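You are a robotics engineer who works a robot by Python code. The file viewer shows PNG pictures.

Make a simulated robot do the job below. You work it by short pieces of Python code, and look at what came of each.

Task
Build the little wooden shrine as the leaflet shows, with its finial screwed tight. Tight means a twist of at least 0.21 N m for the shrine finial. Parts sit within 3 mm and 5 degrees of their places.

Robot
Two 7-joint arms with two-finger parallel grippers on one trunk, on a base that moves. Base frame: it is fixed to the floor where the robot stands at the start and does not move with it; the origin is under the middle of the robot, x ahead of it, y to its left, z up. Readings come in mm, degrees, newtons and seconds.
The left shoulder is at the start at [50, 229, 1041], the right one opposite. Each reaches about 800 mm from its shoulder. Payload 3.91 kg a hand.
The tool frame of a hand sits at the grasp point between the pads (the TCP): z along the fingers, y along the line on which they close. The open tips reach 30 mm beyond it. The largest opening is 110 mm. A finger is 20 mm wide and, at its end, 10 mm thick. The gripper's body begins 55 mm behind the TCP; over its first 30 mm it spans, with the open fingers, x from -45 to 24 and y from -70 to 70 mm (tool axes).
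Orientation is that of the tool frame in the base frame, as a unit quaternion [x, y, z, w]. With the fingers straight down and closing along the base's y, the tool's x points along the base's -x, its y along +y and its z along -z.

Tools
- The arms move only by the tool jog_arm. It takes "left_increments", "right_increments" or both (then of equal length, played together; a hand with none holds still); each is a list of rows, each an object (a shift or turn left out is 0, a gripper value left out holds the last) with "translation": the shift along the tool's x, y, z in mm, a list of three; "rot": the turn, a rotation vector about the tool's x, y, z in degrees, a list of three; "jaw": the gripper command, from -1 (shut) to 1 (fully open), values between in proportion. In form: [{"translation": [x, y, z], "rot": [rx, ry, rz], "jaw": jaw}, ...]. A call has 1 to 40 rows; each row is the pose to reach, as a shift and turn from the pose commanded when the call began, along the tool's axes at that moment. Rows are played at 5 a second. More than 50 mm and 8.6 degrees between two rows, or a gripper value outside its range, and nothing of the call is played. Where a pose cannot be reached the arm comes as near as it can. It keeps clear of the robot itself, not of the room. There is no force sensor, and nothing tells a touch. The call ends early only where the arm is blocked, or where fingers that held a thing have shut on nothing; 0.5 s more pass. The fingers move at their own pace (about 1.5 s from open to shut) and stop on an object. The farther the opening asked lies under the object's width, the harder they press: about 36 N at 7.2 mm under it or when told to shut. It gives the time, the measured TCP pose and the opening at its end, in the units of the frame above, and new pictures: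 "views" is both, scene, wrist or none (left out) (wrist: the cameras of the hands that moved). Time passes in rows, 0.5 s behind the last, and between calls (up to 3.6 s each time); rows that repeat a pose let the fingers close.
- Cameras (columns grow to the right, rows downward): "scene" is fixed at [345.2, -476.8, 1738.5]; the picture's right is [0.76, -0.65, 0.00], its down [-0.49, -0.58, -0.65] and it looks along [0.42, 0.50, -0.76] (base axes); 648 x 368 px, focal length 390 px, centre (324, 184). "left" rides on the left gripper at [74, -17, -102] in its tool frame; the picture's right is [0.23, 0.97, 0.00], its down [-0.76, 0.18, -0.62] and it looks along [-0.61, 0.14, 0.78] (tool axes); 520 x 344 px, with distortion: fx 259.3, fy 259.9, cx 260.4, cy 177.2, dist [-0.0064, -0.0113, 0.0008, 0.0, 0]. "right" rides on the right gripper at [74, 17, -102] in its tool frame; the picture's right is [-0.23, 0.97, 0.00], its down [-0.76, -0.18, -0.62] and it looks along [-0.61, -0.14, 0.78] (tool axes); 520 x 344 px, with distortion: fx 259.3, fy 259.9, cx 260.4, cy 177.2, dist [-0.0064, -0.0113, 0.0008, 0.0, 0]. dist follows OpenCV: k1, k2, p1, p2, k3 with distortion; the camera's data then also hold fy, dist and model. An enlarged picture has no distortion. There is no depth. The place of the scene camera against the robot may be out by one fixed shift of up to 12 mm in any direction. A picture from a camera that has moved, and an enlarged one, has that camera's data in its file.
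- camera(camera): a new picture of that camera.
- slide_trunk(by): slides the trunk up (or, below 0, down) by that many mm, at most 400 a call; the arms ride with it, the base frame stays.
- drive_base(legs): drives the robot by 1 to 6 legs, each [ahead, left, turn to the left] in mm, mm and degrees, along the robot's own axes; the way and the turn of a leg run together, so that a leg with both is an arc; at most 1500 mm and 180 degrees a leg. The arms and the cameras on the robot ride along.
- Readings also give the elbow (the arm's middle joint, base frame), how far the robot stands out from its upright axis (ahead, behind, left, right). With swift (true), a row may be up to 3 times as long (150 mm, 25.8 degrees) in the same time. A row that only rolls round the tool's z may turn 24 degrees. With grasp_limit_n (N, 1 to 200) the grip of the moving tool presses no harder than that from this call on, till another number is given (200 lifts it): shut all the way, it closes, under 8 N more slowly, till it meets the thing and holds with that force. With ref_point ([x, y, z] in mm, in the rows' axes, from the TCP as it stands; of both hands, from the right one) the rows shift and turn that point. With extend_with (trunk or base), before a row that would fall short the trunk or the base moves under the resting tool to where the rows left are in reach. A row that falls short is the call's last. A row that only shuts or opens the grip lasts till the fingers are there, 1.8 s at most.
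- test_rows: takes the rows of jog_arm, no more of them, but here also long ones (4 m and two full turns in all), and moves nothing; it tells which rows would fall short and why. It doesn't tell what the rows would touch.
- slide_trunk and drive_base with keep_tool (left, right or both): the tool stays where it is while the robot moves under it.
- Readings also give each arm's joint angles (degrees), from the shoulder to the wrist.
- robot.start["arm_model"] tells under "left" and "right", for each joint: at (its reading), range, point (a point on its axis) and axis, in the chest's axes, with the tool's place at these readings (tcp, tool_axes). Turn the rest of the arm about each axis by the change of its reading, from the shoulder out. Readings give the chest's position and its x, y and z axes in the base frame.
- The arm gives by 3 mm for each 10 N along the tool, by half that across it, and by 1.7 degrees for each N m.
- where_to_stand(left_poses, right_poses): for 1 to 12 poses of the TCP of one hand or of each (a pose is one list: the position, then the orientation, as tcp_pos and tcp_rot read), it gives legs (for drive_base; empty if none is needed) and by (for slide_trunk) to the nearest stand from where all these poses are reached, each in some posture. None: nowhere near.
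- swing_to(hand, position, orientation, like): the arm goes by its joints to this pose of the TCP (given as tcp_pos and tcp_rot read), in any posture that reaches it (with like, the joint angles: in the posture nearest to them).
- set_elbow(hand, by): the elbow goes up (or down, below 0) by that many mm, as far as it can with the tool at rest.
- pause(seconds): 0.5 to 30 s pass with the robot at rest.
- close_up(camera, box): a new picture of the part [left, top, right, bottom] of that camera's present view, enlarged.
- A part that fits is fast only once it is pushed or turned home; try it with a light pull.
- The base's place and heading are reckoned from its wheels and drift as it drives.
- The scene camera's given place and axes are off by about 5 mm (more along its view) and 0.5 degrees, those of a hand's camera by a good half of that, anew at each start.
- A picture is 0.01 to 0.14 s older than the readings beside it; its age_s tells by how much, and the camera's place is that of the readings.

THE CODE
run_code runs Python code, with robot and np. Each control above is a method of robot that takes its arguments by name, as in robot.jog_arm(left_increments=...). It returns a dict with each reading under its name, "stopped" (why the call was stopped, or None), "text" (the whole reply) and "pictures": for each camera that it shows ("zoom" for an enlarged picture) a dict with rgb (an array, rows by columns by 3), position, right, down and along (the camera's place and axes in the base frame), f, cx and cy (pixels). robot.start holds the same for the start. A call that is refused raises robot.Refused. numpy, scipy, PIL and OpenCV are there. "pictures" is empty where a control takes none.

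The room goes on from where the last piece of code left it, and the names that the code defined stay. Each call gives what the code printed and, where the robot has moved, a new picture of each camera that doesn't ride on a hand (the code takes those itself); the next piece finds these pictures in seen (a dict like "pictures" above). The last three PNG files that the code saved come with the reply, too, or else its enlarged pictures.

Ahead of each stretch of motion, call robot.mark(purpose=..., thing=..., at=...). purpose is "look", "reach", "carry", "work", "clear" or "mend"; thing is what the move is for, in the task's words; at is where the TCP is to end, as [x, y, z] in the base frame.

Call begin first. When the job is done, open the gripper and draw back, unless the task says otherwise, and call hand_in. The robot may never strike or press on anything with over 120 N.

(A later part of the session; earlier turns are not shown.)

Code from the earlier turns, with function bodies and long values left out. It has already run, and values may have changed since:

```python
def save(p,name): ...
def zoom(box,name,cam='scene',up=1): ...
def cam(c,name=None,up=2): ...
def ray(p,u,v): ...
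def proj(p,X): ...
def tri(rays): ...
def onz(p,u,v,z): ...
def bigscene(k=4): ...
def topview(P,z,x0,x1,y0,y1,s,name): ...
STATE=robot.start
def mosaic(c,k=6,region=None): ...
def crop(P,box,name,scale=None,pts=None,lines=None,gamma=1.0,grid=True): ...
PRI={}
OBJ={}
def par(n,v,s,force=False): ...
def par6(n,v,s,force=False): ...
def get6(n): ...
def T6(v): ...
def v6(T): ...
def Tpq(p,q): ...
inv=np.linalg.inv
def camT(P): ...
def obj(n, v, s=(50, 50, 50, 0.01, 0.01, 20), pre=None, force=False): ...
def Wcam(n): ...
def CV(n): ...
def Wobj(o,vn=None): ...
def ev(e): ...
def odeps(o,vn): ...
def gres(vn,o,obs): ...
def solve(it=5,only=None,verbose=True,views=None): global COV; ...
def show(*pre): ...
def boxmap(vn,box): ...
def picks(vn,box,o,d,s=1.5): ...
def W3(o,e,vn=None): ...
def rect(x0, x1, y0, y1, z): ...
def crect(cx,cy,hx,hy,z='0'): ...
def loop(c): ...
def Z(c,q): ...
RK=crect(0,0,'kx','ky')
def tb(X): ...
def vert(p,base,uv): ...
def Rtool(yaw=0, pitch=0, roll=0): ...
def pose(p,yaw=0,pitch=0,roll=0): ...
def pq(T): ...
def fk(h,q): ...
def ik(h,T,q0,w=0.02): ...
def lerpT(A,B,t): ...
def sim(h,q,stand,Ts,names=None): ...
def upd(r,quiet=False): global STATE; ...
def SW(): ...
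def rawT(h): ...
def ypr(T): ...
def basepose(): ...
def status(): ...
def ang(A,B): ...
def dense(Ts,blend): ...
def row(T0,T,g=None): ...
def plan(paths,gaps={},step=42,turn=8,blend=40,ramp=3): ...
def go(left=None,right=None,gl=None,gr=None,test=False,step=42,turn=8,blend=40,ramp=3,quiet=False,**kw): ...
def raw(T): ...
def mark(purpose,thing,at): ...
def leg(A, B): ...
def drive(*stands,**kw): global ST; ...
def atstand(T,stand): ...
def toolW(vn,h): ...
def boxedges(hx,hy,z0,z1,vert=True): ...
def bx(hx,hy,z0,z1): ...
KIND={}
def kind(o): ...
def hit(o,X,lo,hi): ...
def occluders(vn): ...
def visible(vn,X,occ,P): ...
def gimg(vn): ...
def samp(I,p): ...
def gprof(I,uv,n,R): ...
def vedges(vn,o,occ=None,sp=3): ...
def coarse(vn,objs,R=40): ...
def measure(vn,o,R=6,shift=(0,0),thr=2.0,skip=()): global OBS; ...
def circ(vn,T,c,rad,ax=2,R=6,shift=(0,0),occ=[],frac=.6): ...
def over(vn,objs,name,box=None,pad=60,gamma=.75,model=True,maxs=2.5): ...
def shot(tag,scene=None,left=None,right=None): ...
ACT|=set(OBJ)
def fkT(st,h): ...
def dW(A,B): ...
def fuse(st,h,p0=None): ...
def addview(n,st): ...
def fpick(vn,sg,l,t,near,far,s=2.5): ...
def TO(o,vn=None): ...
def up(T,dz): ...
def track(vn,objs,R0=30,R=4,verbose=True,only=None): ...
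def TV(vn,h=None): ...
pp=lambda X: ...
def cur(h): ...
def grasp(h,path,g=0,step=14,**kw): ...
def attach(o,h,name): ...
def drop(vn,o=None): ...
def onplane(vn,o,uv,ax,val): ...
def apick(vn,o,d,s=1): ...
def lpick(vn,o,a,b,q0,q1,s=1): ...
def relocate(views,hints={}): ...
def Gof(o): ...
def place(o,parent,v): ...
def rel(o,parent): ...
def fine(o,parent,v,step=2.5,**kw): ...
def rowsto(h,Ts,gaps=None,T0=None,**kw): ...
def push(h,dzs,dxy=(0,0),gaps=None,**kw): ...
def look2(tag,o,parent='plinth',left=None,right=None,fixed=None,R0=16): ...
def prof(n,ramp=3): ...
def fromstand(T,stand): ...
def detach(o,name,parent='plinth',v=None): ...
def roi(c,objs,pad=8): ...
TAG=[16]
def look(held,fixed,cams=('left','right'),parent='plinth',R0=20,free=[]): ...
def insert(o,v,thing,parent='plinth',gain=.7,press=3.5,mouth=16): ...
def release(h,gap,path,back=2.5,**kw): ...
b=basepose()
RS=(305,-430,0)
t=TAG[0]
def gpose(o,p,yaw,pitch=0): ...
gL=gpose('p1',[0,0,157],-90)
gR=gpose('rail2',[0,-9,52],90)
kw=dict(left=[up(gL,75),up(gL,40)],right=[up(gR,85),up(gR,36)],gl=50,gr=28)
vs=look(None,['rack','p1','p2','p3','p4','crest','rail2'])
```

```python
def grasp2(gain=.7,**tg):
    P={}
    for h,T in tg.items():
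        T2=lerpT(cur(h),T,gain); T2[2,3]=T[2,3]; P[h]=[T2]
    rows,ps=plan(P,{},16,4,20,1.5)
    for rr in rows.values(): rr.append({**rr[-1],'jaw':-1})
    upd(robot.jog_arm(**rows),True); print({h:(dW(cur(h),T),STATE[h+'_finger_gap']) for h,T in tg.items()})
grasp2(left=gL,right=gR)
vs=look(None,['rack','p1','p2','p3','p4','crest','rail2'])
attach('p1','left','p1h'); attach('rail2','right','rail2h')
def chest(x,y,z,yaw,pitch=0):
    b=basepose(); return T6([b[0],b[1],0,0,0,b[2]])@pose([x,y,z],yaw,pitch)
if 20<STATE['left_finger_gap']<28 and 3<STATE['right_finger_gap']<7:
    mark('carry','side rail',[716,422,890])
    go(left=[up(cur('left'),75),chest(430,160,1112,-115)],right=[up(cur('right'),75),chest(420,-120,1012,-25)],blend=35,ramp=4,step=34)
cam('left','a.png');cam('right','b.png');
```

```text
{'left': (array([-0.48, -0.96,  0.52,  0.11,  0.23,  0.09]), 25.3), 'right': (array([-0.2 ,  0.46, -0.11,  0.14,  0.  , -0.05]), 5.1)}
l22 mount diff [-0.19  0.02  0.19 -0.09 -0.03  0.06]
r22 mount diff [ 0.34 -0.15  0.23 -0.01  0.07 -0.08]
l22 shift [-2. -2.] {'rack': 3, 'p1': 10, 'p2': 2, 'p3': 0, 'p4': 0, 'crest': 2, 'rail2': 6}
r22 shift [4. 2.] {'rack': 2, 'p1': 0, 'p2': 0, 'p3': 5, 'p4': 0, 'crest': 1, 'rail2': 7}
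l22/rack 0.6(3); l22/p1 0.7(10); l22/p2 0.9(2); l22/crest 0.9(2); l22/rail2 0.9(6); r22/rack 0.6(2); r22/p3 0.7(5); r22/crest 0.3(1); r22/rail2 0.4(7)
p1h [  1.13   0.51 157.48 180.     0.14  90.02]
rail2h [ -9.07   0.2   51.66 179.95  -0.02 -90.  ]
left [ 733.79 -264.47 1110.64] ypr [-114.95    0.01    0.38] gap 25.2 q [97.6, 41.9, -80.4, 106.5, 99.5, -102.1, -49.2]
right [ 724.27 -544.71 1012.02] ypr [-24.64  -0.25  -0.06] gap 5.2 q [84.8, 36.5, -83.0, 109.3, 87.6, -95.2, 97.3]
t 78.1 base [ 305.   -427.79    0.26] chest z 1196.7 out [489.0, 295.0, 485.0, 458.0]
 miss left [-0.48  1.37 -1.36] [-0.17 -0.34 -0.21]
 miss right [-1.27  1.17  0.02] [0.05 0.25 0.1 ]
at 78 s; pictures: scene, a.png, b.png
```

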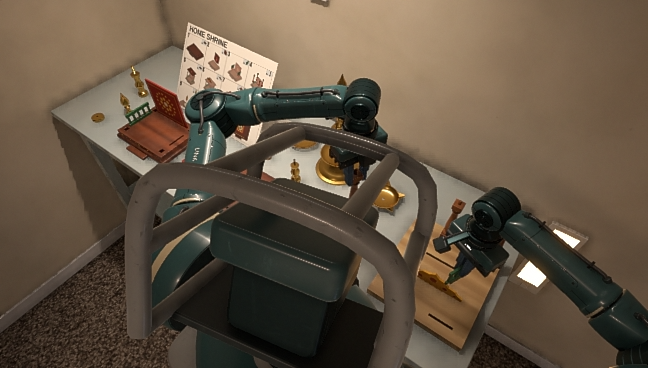

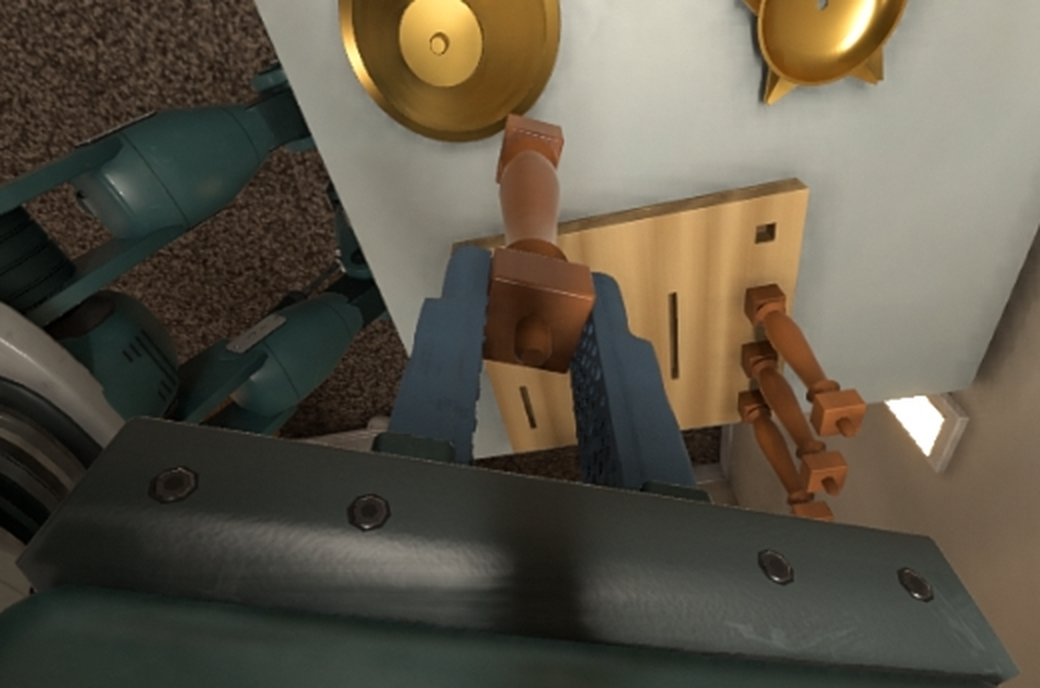

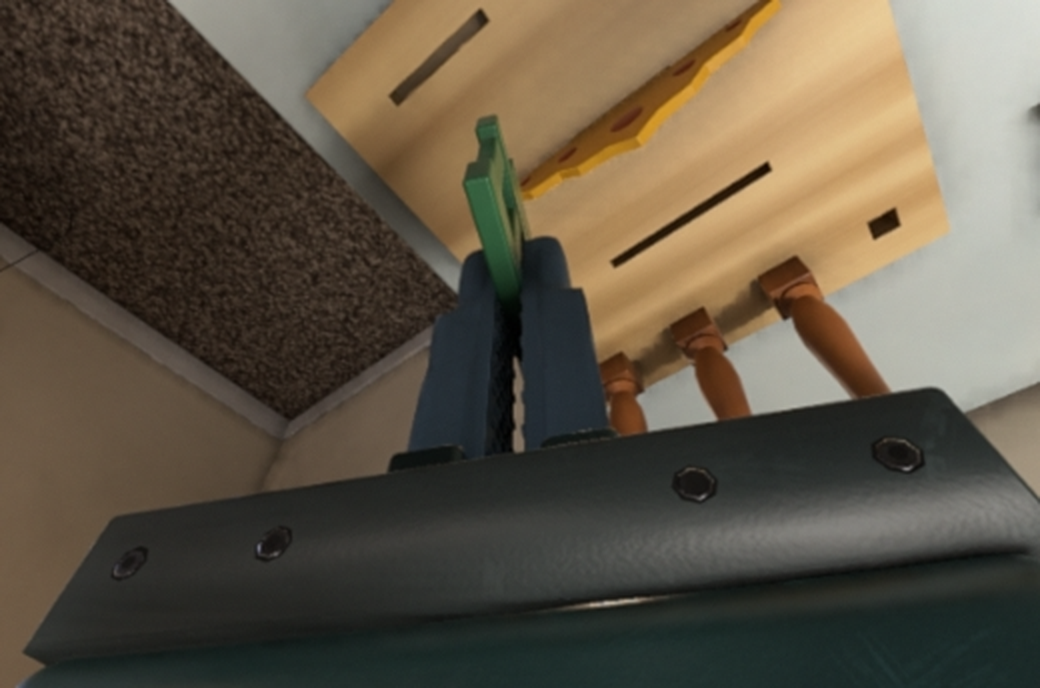

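```python
PS=(280,325,25)
r=drive(PS)
cam('left','a.png');cam('right','b.png');
```

```text
legs [[141.3  745.83  24.74]]
left [ 607.19  626.9  1110.56] ypr [-90.04   0.01   0.3 ] gap 25.2 q [97.5, 41.9, -80.4, 106.5, 99.5, -102.1, -49.2]
right [ 716.16  368.81 1011.06] ypr [ 0.24 -0.3  -0.  ] gap 5.2 q [84.8, 36.5, -83.0, 109.3, 87.5, -95.2, 97.4]
t 85.0 base [285.74 299.77  24.86] chest z 1197.3 out [489.0, 295.0, 485.0, 458.0]
at 85 s; pictures: scene, a.png, b.png
```

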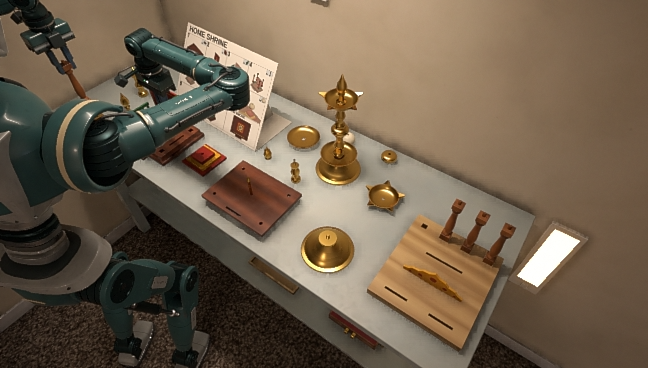

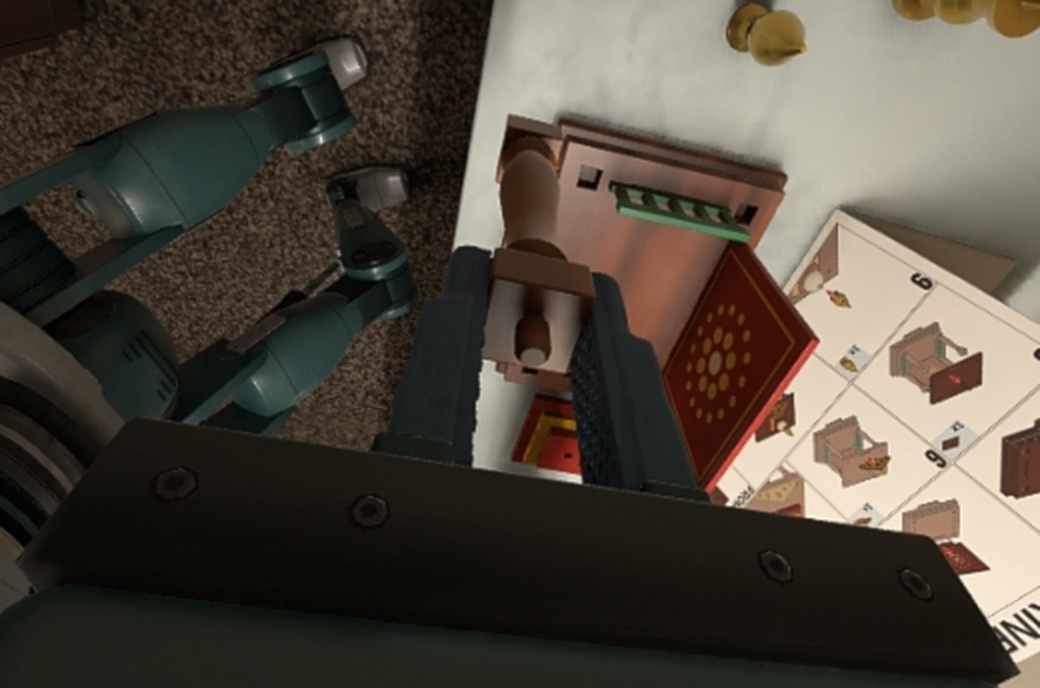

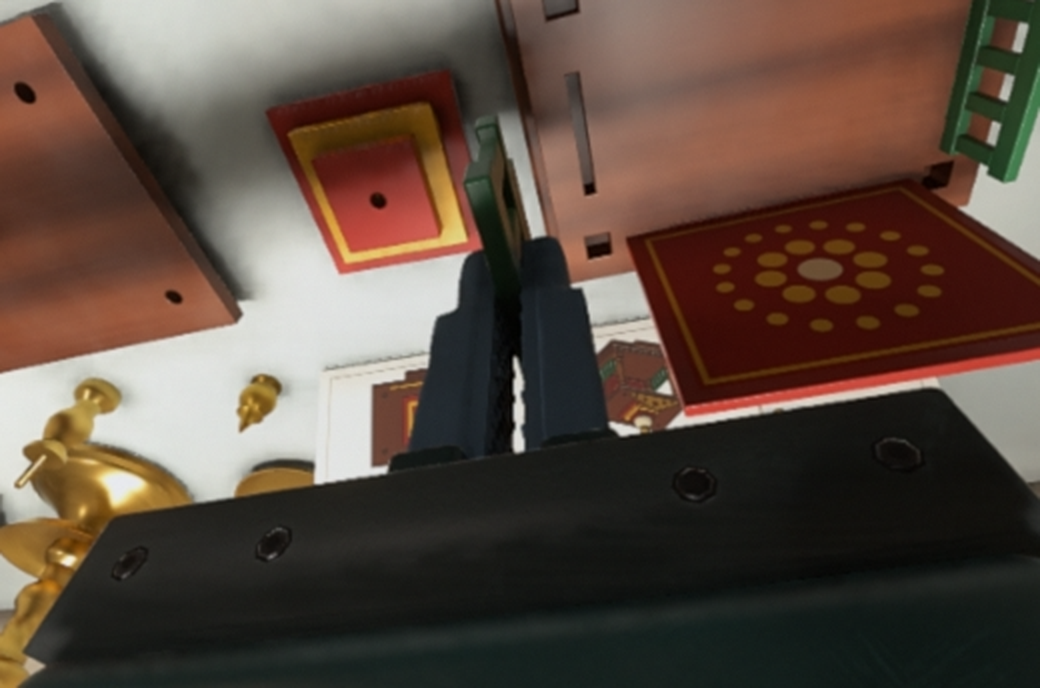

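```python
TAG[0]+=1; t=TAG[0]
shot(t,left=[240,50,415,245],right=[0,0,520,220],scene=[45,45,100,110])
relocate({'l%d'%t:['plinth','panelA','railA'],'r%d'%t:['plinth','panelA','railA','tier','roof']},{'l%d'%t:('plinth',{'-hx,hy,0':(589,177),'hx,hy,0':(747,213)}),'r%d'%t:('plinth',{'hx,-hy,0':(598,245)})})
for R in (7,4):
    measure('l%d'%t,'p1h',R); measure('r%d'%t,'rail2h',R); solve(5,only=['o_p1h','o_rail2h'],verbose=R==4)
show('o_p1h','o_rail2h','o_railA','o_panelA')
over('l%d'%t,['p1h'],'a.png',gamma=.6);over('r%d'%t,['rail2h'],'b.png',gamma=.6);over('s%d'%t,['p1h'],'c.png',gamma=.6)
```

```text
l23 mount diff [-0.13 -0.41  0.16 -0.    0.03  0.08]
r23 mount diff [-0.06 -0.21 -0.17  0.13 -0.07  0.01]
l23 [0. 2.] [15, 12, 7]
r23 [-2. -2.] [18, 10, 5, 10, 2]
l23 [17, 12, 7]
r23 [19, 10, 5, 13, 5]
l23/plinth 1.6(17); l23/panelA 0.8(12); l23/railA 1.0(7); r23/plinth 1.6(19); r23/panelA 0.6(10); r23/railA 0.5(5); r23/tier 0.7(13); r23/roof 0.3(5)
st5 [ 0.52 17.63  0.04  0.01 -0.02  0.07] +- [0.94 0.88 0.27 0.02 0.03 0.06]
v_l23 [-0.34 -0.31 -0.13  0.03  0.03  0.06] +- [0.41 0.39 0.37 0.05 0.05 0.05]
v_r23 [-0.13  0.48  0.11 -0.02 -0.    0.01] +- [0.39 0.39 0.36 0.05 0.05 0.05]
left [ 603.64  649.43 1110.85] ypr [-90.14  -0.04   0.39] gap 25.2 q [97.5, 41.9, -80.4, 106.5, 99.5, -102.1, -49.2]
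right [ 713.54  390.61 1011.95] ypr [ 0.19 -0.23 -0.08] gap 5.2 q [84.8, 36.5, -83.0, 109.3, 87.5, -95.2, 97.4]
t 85.0 base [283.16 322.09  24.82] chest z 1197.3 out [489.0, 295.0, 485.0, 458.0]
l23/p1h 0.8(10); r23/rail2h 0.4(8)
o_p1h [ 0.12  0.19 -1.2   0.24  0.15  0.18] +- [0.14 0.23 0.7  0.15 0.1  0.41]
o_rail2h [ 0.03  0.28  0.18  0.28 -0.04  0.05] +- [0.25 0.37 1.36 0.31 0.24 0.37]
o_railA [-0.03 91.63 -0.02  0.05  0.29 90.15] +- [0 0 0 0 0 0]
o_panelA [62.05  0.32 -0.02  0.01  0.04  0.11] +- [0 0 0 0 0 0]
a.png box [1410, 280, 1846, 1175]
b.png box [1331, 282, 1645, 914]
c.png box [320, 324, 623, 713]
at 85 s; pictures: a.png, b.png, c.png
```

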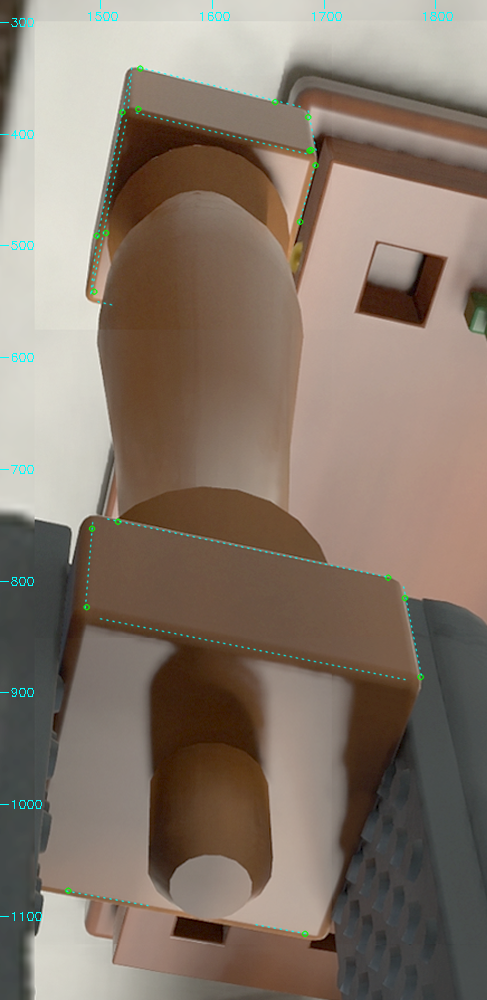

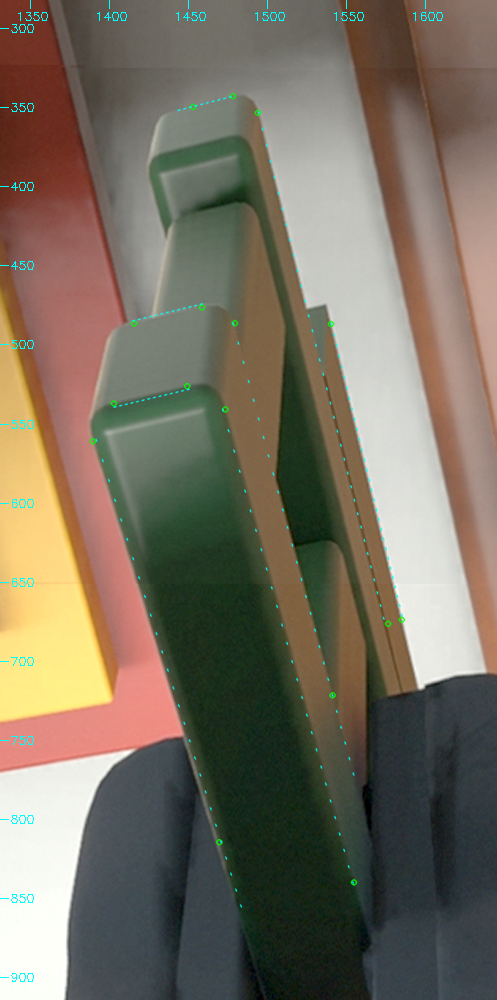

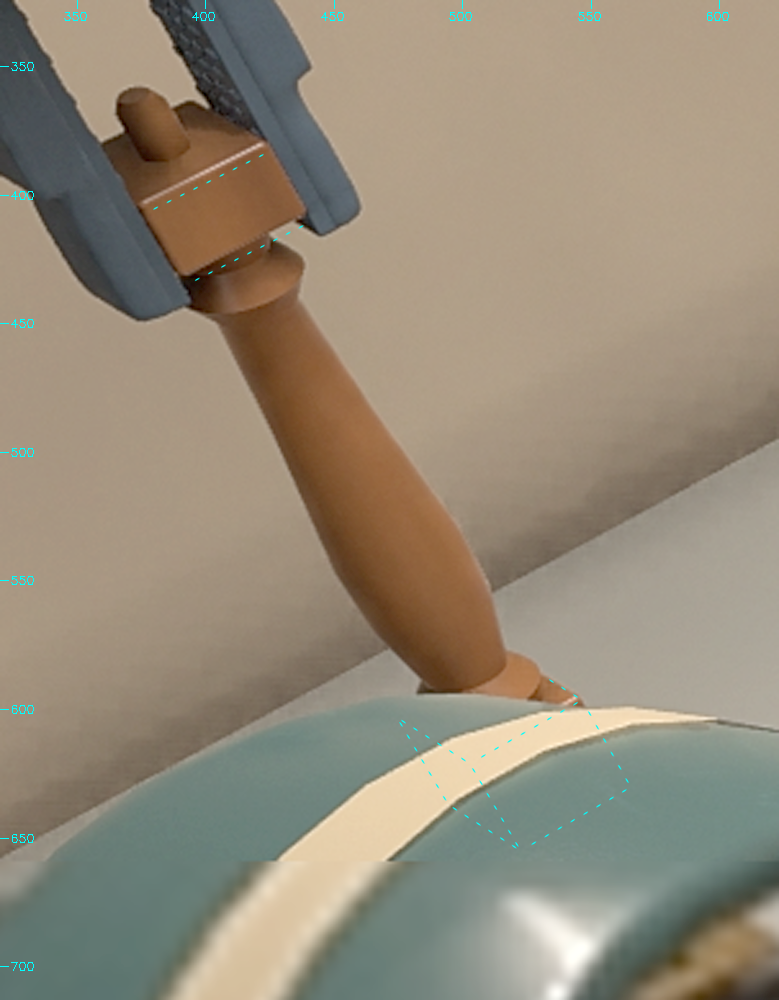

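```python
def attach(o,h,name):
    G=inv(cur(h))@TO(o); obj(name,[0]*6,[1.2,1.2,.25,.6,.6,.6],(h,G),True); ACT.discard(o); ACT.add(name); KIND[name]=kind(o); print(name,v6(G))
for o in('p1h','rail2h'): PRI['o_%s.z'%o]=(0,.25)
solve(5,only=['o_p1h','o_rail2h'])
mark('carry','side rail',place('rail2h','plinth',[0,-92.1,0,0,0,-90]))
go(right=[place('rail2h','plinth',[-2,-94,62,0,0,-90]),place('rail2h','plinth',[0,-92.1,21,0,0,-90])],step=32,blend=30)
vs=look('rail2h',['plinth','panelA','tier'],cams=['right'])
over(vs[0],['plinth','rail2h','panelA'],'a.png')
```

```text
l23/p1h 0.9(10); r23/rail2h 0.4(8)
left [ 604.    649.4  1110.99] ypr [-90.08   0.02   0.33] gap 25.2 q [97.5, 41.9, -80.4, 106.5, 99.5, -102.1, -49.2]
right [715.94 422.16 909.42] ypr [ 0.2  -0.28 -0.02] gap 5.2 q [74.7, 30.4, -88.9, 100.7, 76.0, -86.1, 95.6]
t 86.8 base [283.08 322.21  24.82] chest z 1197.3 out [489.0, 295.0, 485.0, 426.0]
 miss right [-0.36  1.34  0.5 ] [-0.03  0.06  0.17]
r24 mount diff [-0.05 -0.56  0.17  0.11 -0.08  0.02]
r24 shift [ 8. -2.] {'plinth': 11, 'panelA': 7, 'tier': 12}
r24/plinth 1.8(11); r24/panelA 0.8(7); r24/tier 0.9(12); r24/rail2h 0.4(8)
rel rail2h [  0.11 -92.22  21.06   0.04  -0.15 -90.  ]  in hand [ 0.11  0.32  0.02  0.3  -0.01 -0.02]
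a.png box [1104, -44, 3164, 1215]
at 87 s; pictures: scene, a.png
```

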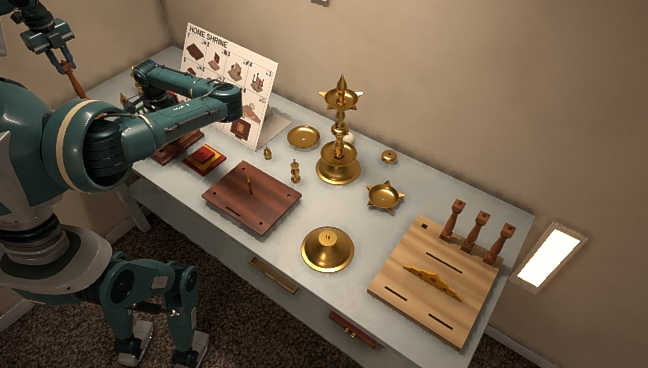

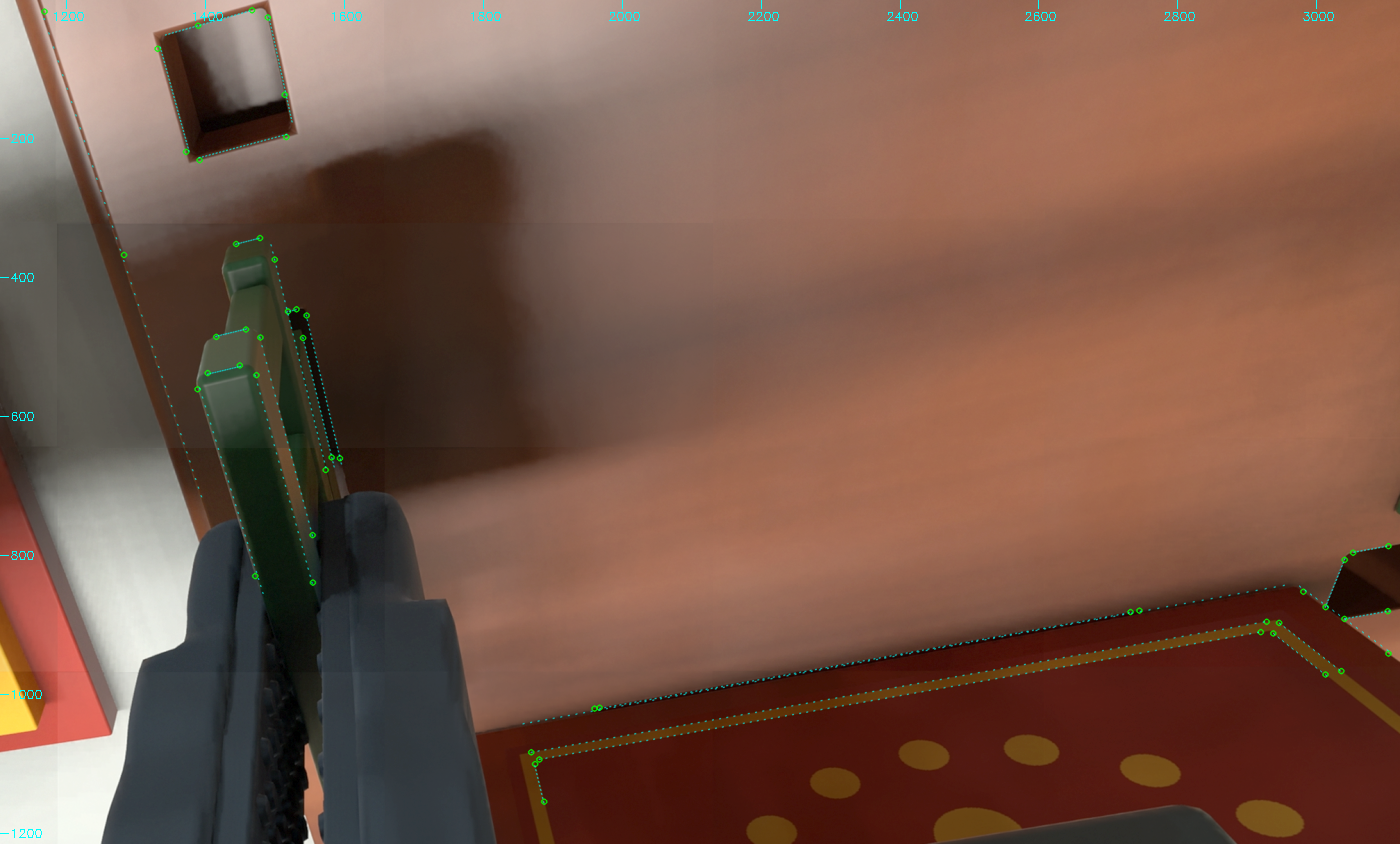

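```python
insert('rail2h',[0,-92.1,0,0,0,-90],'side rail')
vs=look('rail2h',['plinth','panelA'],cams=['right'])
r_=rel('rail2h','plinth')
if abs(r_[2])<1.2:
    detach('rail2h','railB',v=[r_[0],r_[1],0,0,0,-90])
    c=cur('right'); preR=chest(430,-195,1062,90); print(v6(preR))
    mark('clear','side rail',preR)
    release('right',26,[up(c,55),pose([712,370,1030],15),preR],gap2=50)
    mark('carry','pillar',place('p1h','plinth',[62.1,92.1,0,0,0,0]))
    go(left=[place('p1h','plinth',[50,115,100,0,0,0]),place('p1h','plinth',[62.1,110,40,0,0,0]),place('p1h','plinth',[62.1,93.5,24,0,0,0])],step=34,blend=[30,12],test=True)
cam('right','a.png');
```

```text
miss right [-1.35  0.62  3.87 -0.06 -0.08  0.08] gap 5.2 t 89.0
r25 mount diff [-0.4  -0.03 -0.09  0.06 -0.13  0.01]
r25 shift [ 4. -6.] {'plinth': 7, 'panelA': 1}
r25/plinth 1.4(7); r25/panelA 0.6(1); r25/rail2h 0.4(7)
rel rail2h [ -0.46 -92.22   0.62   0.26  -0.13 -89.94]  in hand [ 0.12  0.35  0.03  0.36 -0.01 -0.04]
[ 755.22  325.71 1062.    180.      0.    -65.18]
left [ 602.5   649.51 1110.62] ypr [-90.08   0.02   0.33] gap 25.2 q [97.5, 41.9, -80.4, 106.5, 99.5, -102.1, -49.2]
right [ 755.56  325.35 1057.08] ypr [114.4    0.29  -0.12] gap 50.2 q [89.1, 48.4, -79.6, 109.8, 92.8, -99.1, -27.8]
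t 94.0 base [283.08 322.21  24.82] chest z 1197.7 out [489.0, 295.0, 485.0, 513.0]
 miss [ 0.34 -0.36 -4.92  0.31  0.01 -0.41]
12 rows: every row is in reach
at 94 s; pictures: scene, a.png
```

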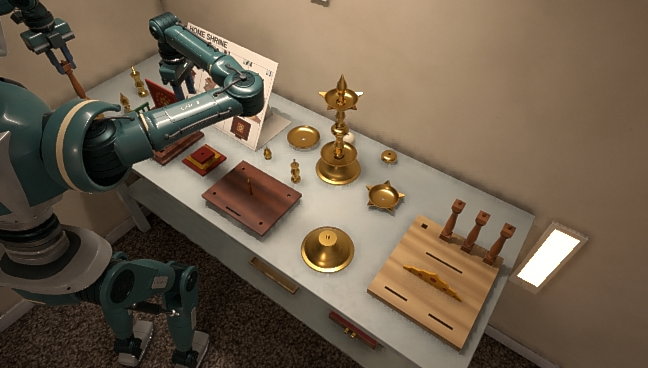

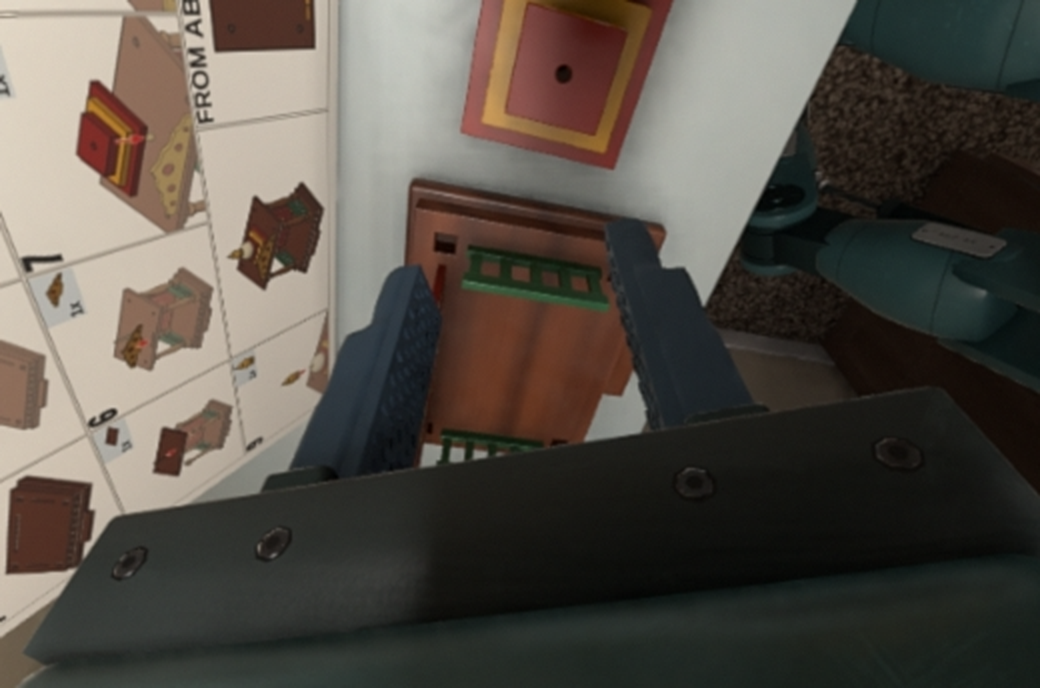

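```python
go(left=[place('p1h','plinth',[62,122,90,0,0,0]),place('p1h','plinth',[68,100,40,0,0,0]),place('p1h','plinth',[63.1,93.1,22,0,0,0])],step=34,blend=[40,12])
vs=look('p1h',['plinth','panelA','railA','railB'],free=['railB'])
for vn,n in zip(vs,'ab'): over(vn,['plinth','p1h','panelA','railA','railB'],n+'.png')
```

```text
left [ 787.89  604.46 1016.93] ypr [-90.04   0.11   0.01] gap 25.2 q [89.6, 7.4, -87.2, 54.7, 88.1, -92.0, -67.9]
right [ 755.61  325.44 1057.13] ypr [114.82   0.3   -0.1 ] gap 50.2 q [89.1, 48.4, -79.5, 109.7, 92.9, -99.2, -28.3]
t 96.6 base [283.08 322.21  24.82] chest z 1197.4 out [639.0, 295.0, 314.0, 513.0]
 miss left [ 0.05 -0.47  1.08] [-0.04 -0.04  0.04]
l26 mount diff [ 0.17  0.24  0.08 -0.02  0.09  0.01]
r26 mount diff [ 0.11 -0.07 -0.21 -0.07  0.01 -0.1 ]
l26 shift [-10.   4.] {'plinth': 15, 'panelA': 2, 'railA': 6, 'railB': 1}
r26 shift [-2.  2.] {'plinth': 8, 'panelA': 2, 'railA': 0, 'railB': 6}
l26/plinth 1.7(15); l26/panelA 0.5(2); l26/railA 1.0(6); l26/railB 0.2(1); r26/plinth 1.4(8); r26/panelA 1.0(2); r26/railB 0.3(6); l26/p1h 0.9(10)
rel p1h [64.97 93.14 21.94  0.08 -0.15 -0.08]  in hand [ 0.15  0.41 -0.16  0.12  0.08  0.09]
o_railB [ -0.16 -92.33  -0.56   0.31  -0.59 -90.11] +- [0.28 0.21 0.28 0.44 0.35 0.31]
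a.png box [599, -27, 1848, 1314]
b.png box [1172, 562, 1921, 1239]
at 97 s; pictures: scene, a.png, b.png
```

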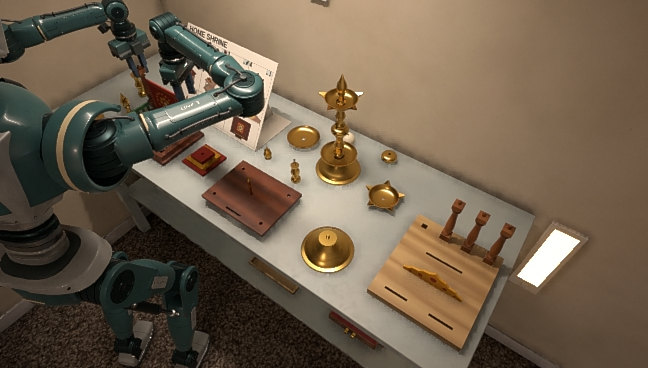

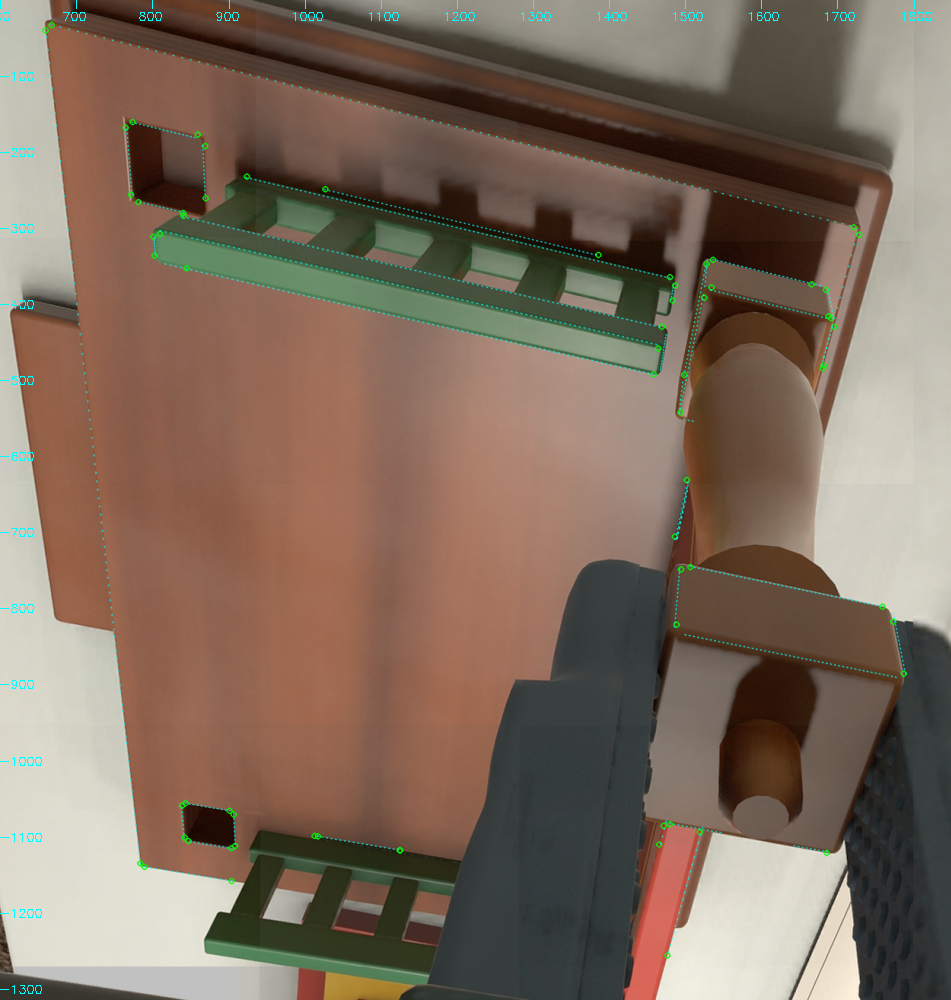

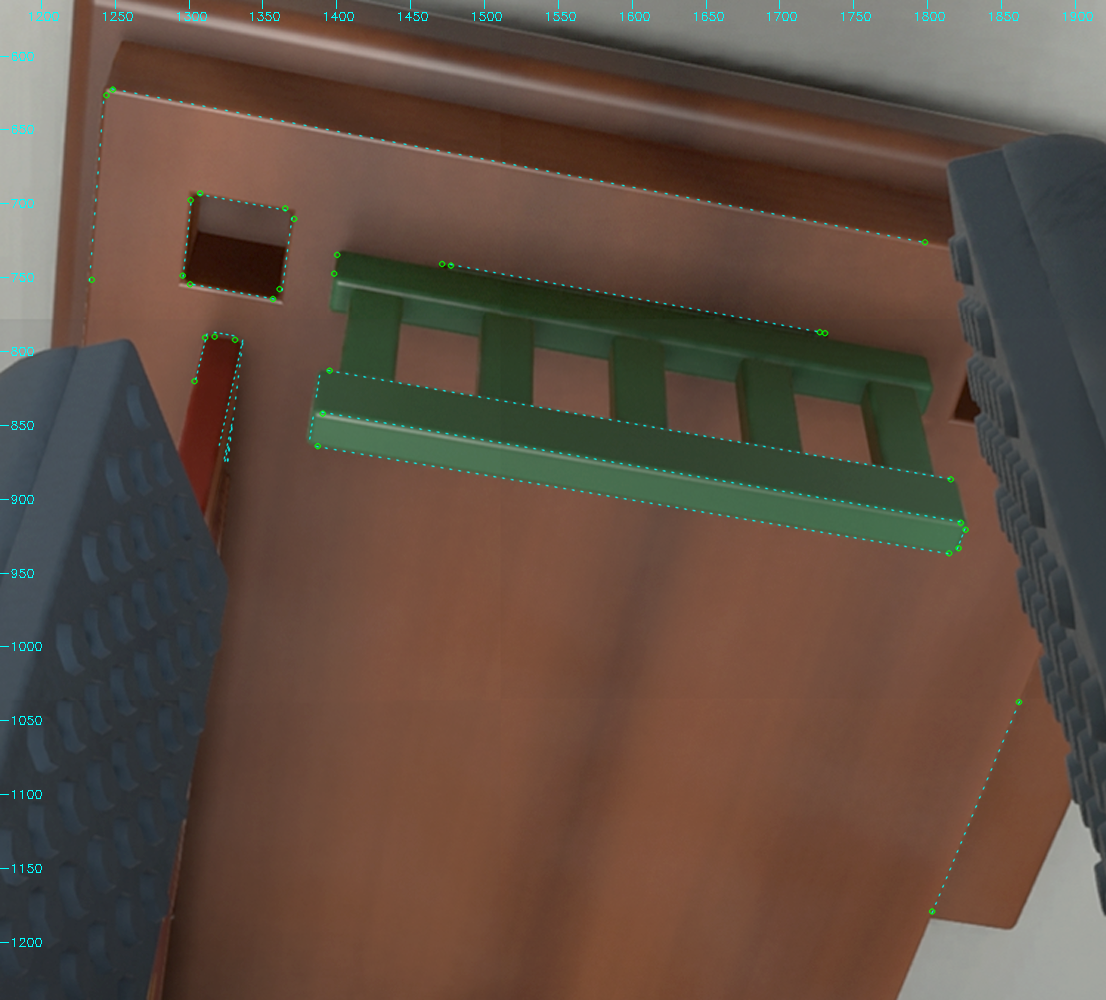

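```python
def start(o,v,thing,parent='plinth',z1=11):
    h=OBJ[o][0]; r=rel(o,parent); v=np.array(v,float); d=v-r; d[3:]=(d[3:]+180)%360-180
    dd=d*.7; dd[:2]=np.sign(d[:2])*np.maximum(.6*np.abs(d[:2]),np.abs(d[:2])-.45)
    t=r+dd; n=max(3,int(np.ceil((r[2]-v[2]-z1)/2.2))); zs=np.linspace(r[2]-1,v[2]+z1,n)
    mark('work',thing,place(o,parent,v))
    return rowsto(h,[place(o,parent,[t[0],t[1],z,*t[3:]]) for z in zs])
vBL=[62.1,92.1,0,0,0,0]
start('p1h',vBL,'pillar')
vs=look('p1h',['plinth','panelA','railA','railB'],cams=['left'])
if rel('p1h','plinth')[2]<12.5:
    insert('p1h',vBL,'pillar',gain=.4)
    vs=look('p1h',['plinth','panelA','railA','railB'],cams=['left'])
over(vs[0],['plinth','p1h','panelA','railA','railB'],'a.png')
```

```text
miss left [-1.54  1.17  0.19 -0.06 -0.03 -0.05] gap 25.2 t 97.9
l27 mount diff [-0.28  0.06 -0.06 -0.06  0.02  0.03]
l27 shift [-6. -6.] {'plinth': 13, 'panelA': 2, 'railA': 6, 'railB': 0}
l27/plinth 1.6(13); l27/panelA 0.6(2); l27/railA 0.9(6); l27/p1h 0.8(9)
rel p1h [62.11 92.47 10.24 -0.05 -0.15 -0.02]  in hand [ 0.12  0.4  -0.19  0.14  0.08  0.17]
 miss left [-0.89 -1.23  3.79  0.02  0.04  0.01] gap 25.2 t 99.1
l28 mount diff [ 0.15  0.07 -0.08 -0.03  0.04  0.05]
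l28 shift [-8.  6.] {'plinth': 13, 'panelA': 2, 'railA': 6, 'railB': 0}
l28/plinth 1.5(13); l28/panelA 1.0(2); l28/railA 0.8(6); l28/p1h 0.8(10)
rel p1h [62.17 92.01 -0.7   0.02 -0.13  0.01]  in hand [ 0.1   0.29 -0.26  0.13  0.11  0.19]
a.png box [545, -13, 1848, 1341]
at 99 s; pictures: scene, a.png
```

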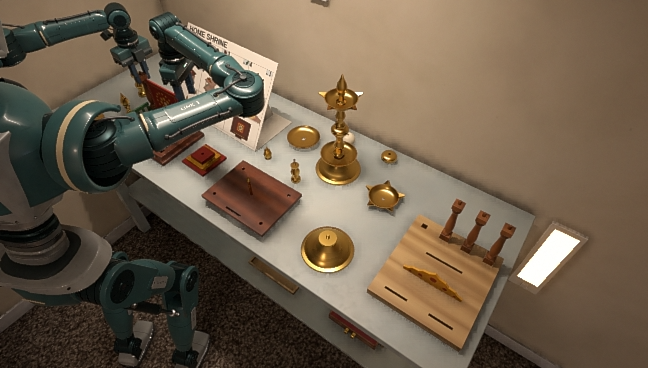

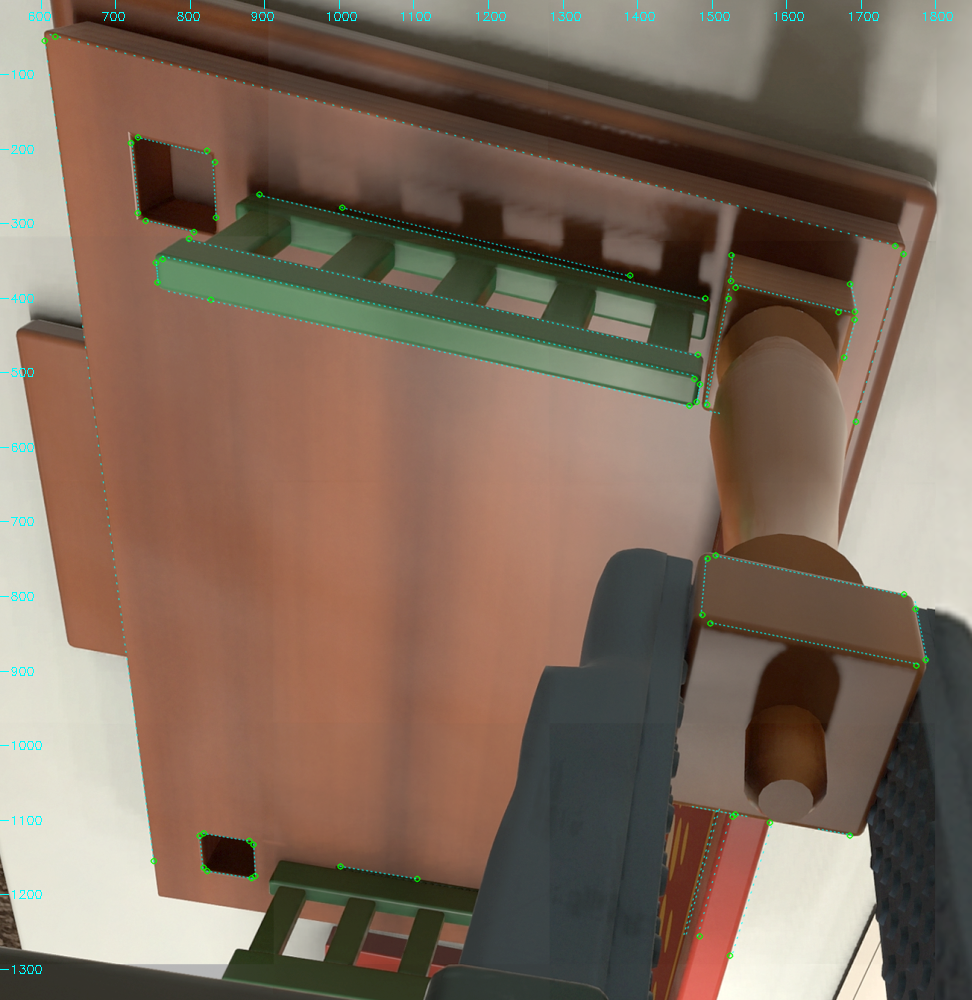

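```python
detach('p1h','pBL',v=vBL); KIND['pBL']='p'
c=cur('left'); preL=chest(435,110,1068,-84)
mark('clear','pillar',preL)
release('left',50,[up(c,80),preL],blend=25)
RS=(305,-430,-6)
mark('reach','pillar',gpose('p2',[0,0,157],-90))
r=drive((298,-50,9.5),RS)
cam('left','a.png');cam('right','b.png');
```

```text
left [ 631.4   604.79 1068.3 ] ypr [-59.32  -0.34   0.01] gap 49.9 q [94.1, 33.2, -84.0, 103.6, 95.2, -97.5, -13.5]
right [ 755.51  325.57 1057.32] ypr [114.82   0.31  -0.1 ] gap 50.2 q [89.2, 48.4, -79.5, 109.7, 93.0, -99.2, -28.3]
t 102.1 base [283.08 322.21  24.82] chest z 1196.9 out [494.0, 295.0, 442.0, 512.0]
 miss [-0.34  0.15  0.3   0.3   0.17 -0.13]
legs [[ -95.84 -361.12  -15.32]
 [  -4.62 -381.2   -15.5 ]]
left [ 753.3  -345.69 1067.15] ypr [-91.3   -0.34  -0.06] gap 49.9 q [94.0, 33.2, -84.0, 103.5, 95.1, -97.5, -13.6]
right [ 710.68 -648.53 1057.92] ypr [82.97  0.33 -0.04] gap 50.2 q [89.2, 48.4, -79.5, 109.7, 93.0, -99.2, -28.3]
t 109.4 base [ 309.01 -402.48   -6.88] chest z 1196.7 out [494.0, 295.0, 442.0, 512.0]
at 109 s; pictures: scene, a.png, b.png
```

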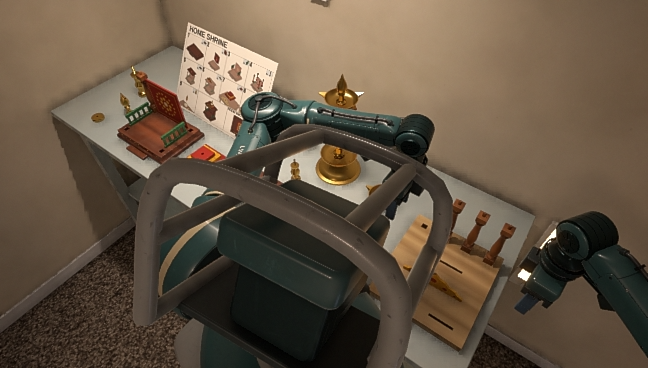

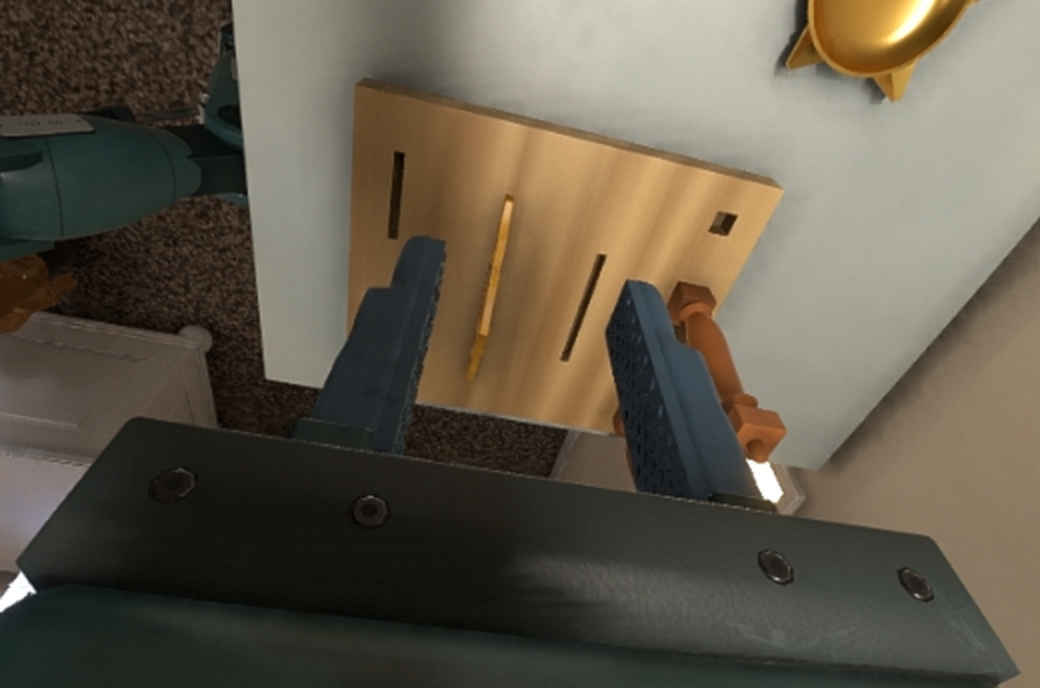

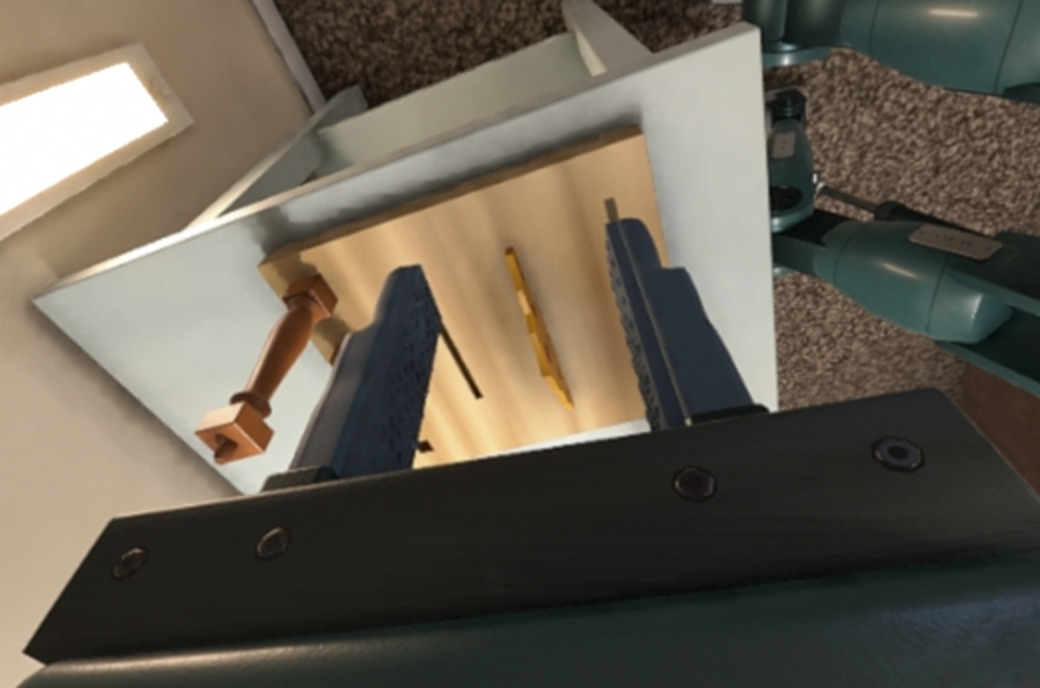

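```python
TAG[0]+=1; t=TAG[0]
shot(t,left=[170,35,400,235],right=[90,55,340,240],scene=[110,60,215,165])
relocate({'l%d'%t:['rack','p2','crest'],'r%d'%t:['rack','p4','crest']},{'l%d'%t:('rack',{RK[0]:(356,84),RK[1]:(784,191)}),'r%d'%t:('rack',{RK[3]:(642,134),RK[2]:(258,267)})})
over('s%d'%t,['plinth','panelA','railA','railB','pBL'],'c.png')
gL=gpose('p2',[0,0,157],-90); gR=gpose('p4',[0,0,157],90); print(v6(TO('p2')),v6(TO('p4')))
sim('left',STATE['left_joint angles'],(*basepose(),1200),[up(gL,75),gL]);sim('right',STATE['right_joint angles'],(*basepose(),1200),[up(gR,75),gR])
go(left=[up(gL,75),gL],test=True);go(right=[up(gR,75),gR],test=True)
```

```text
l29 mount diff [-0.02 -0.11  0.04 -0.07  0.01 -0.11]
r29 mount diff [-0.01  0.08 -0.04 -0.01  0.03 -0.02]
l29 [-2.  2.] [4, 11, 2]
r29 [0. 2.] [3, 17, 2]
l29 [4, 11, 2]
r29 [3, 17, 2]
l29/rack 0.2(4); l29/p2 1.0(11); l29/crest 0.8(2); r29/rack 0.4(3); r29/p4 0.9(17); r29/crest 0.3(2)
st6 [  1.36 -14.85  -0.02   0.     0.01   0.93] +- [0.82 1.57 0.28 0.03 0.02 0.09]
v_l29 [ 0.26 -0.06  0.2   0.03  0.04 -0.01] +- [0.44 0.41 0.39 0.06 0.06 0.06]
v_r29 [ 0.26  0.01 -0.15  0.02  0.03  0.  ] +- [0.44 0.41 0.39 0.05 0.06 0.06]
left [ 752.5  -365.99 1066.52] ypr [-90.34  -0.39  -0.05] gap 49.9 q [94.0, 33.2, -84.0, 103.5, 95.1, -97.5, -13.6]
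right [ 713.85 -669.55 1057.72] ypr [83.86  0.29  0.02] gap 50.2 q [89.2, 48.4, -79.5, 109.7, 93.0, -99.2, -28.3]
t 109.4 base [ 308.39 -429.6    -6.02] chest z 1196.7 out [494.0, 295.0, 442.0, 512.0]
c.png box [645, 370, 1256, 1003]
[ 903.32 -470.37  825.15   -0.09    0.01   -0.47] [ 902.69 -594.52  825.13    0.04    0.06   -0.06]
left 0 err 0.0/0.0 [ 94.  -1. -87.  41.  90. -95. -43.] elbow [ 687. -263. 1222.] d 586
left 1 err 0.0/0.0 [ 87.  -0. -90.  42.  88. -88. -43.] elbow [ 688. -261. 1184.] d 584
right 0 err 0.0/0.0 [ 92.  10. -83.  47.  87. -97. -59.] elbow [ 637. -731. 1214.] d 575
right 1 err 0.0/0.0 [ 85.  11. -86.  48.  84. -90. -59.] elbow [ 636. -733. 1177.] d 573
10 rows: every row is in reach
11 rows: every row is in reach
at 109 s; pictures: scene, c.png
```

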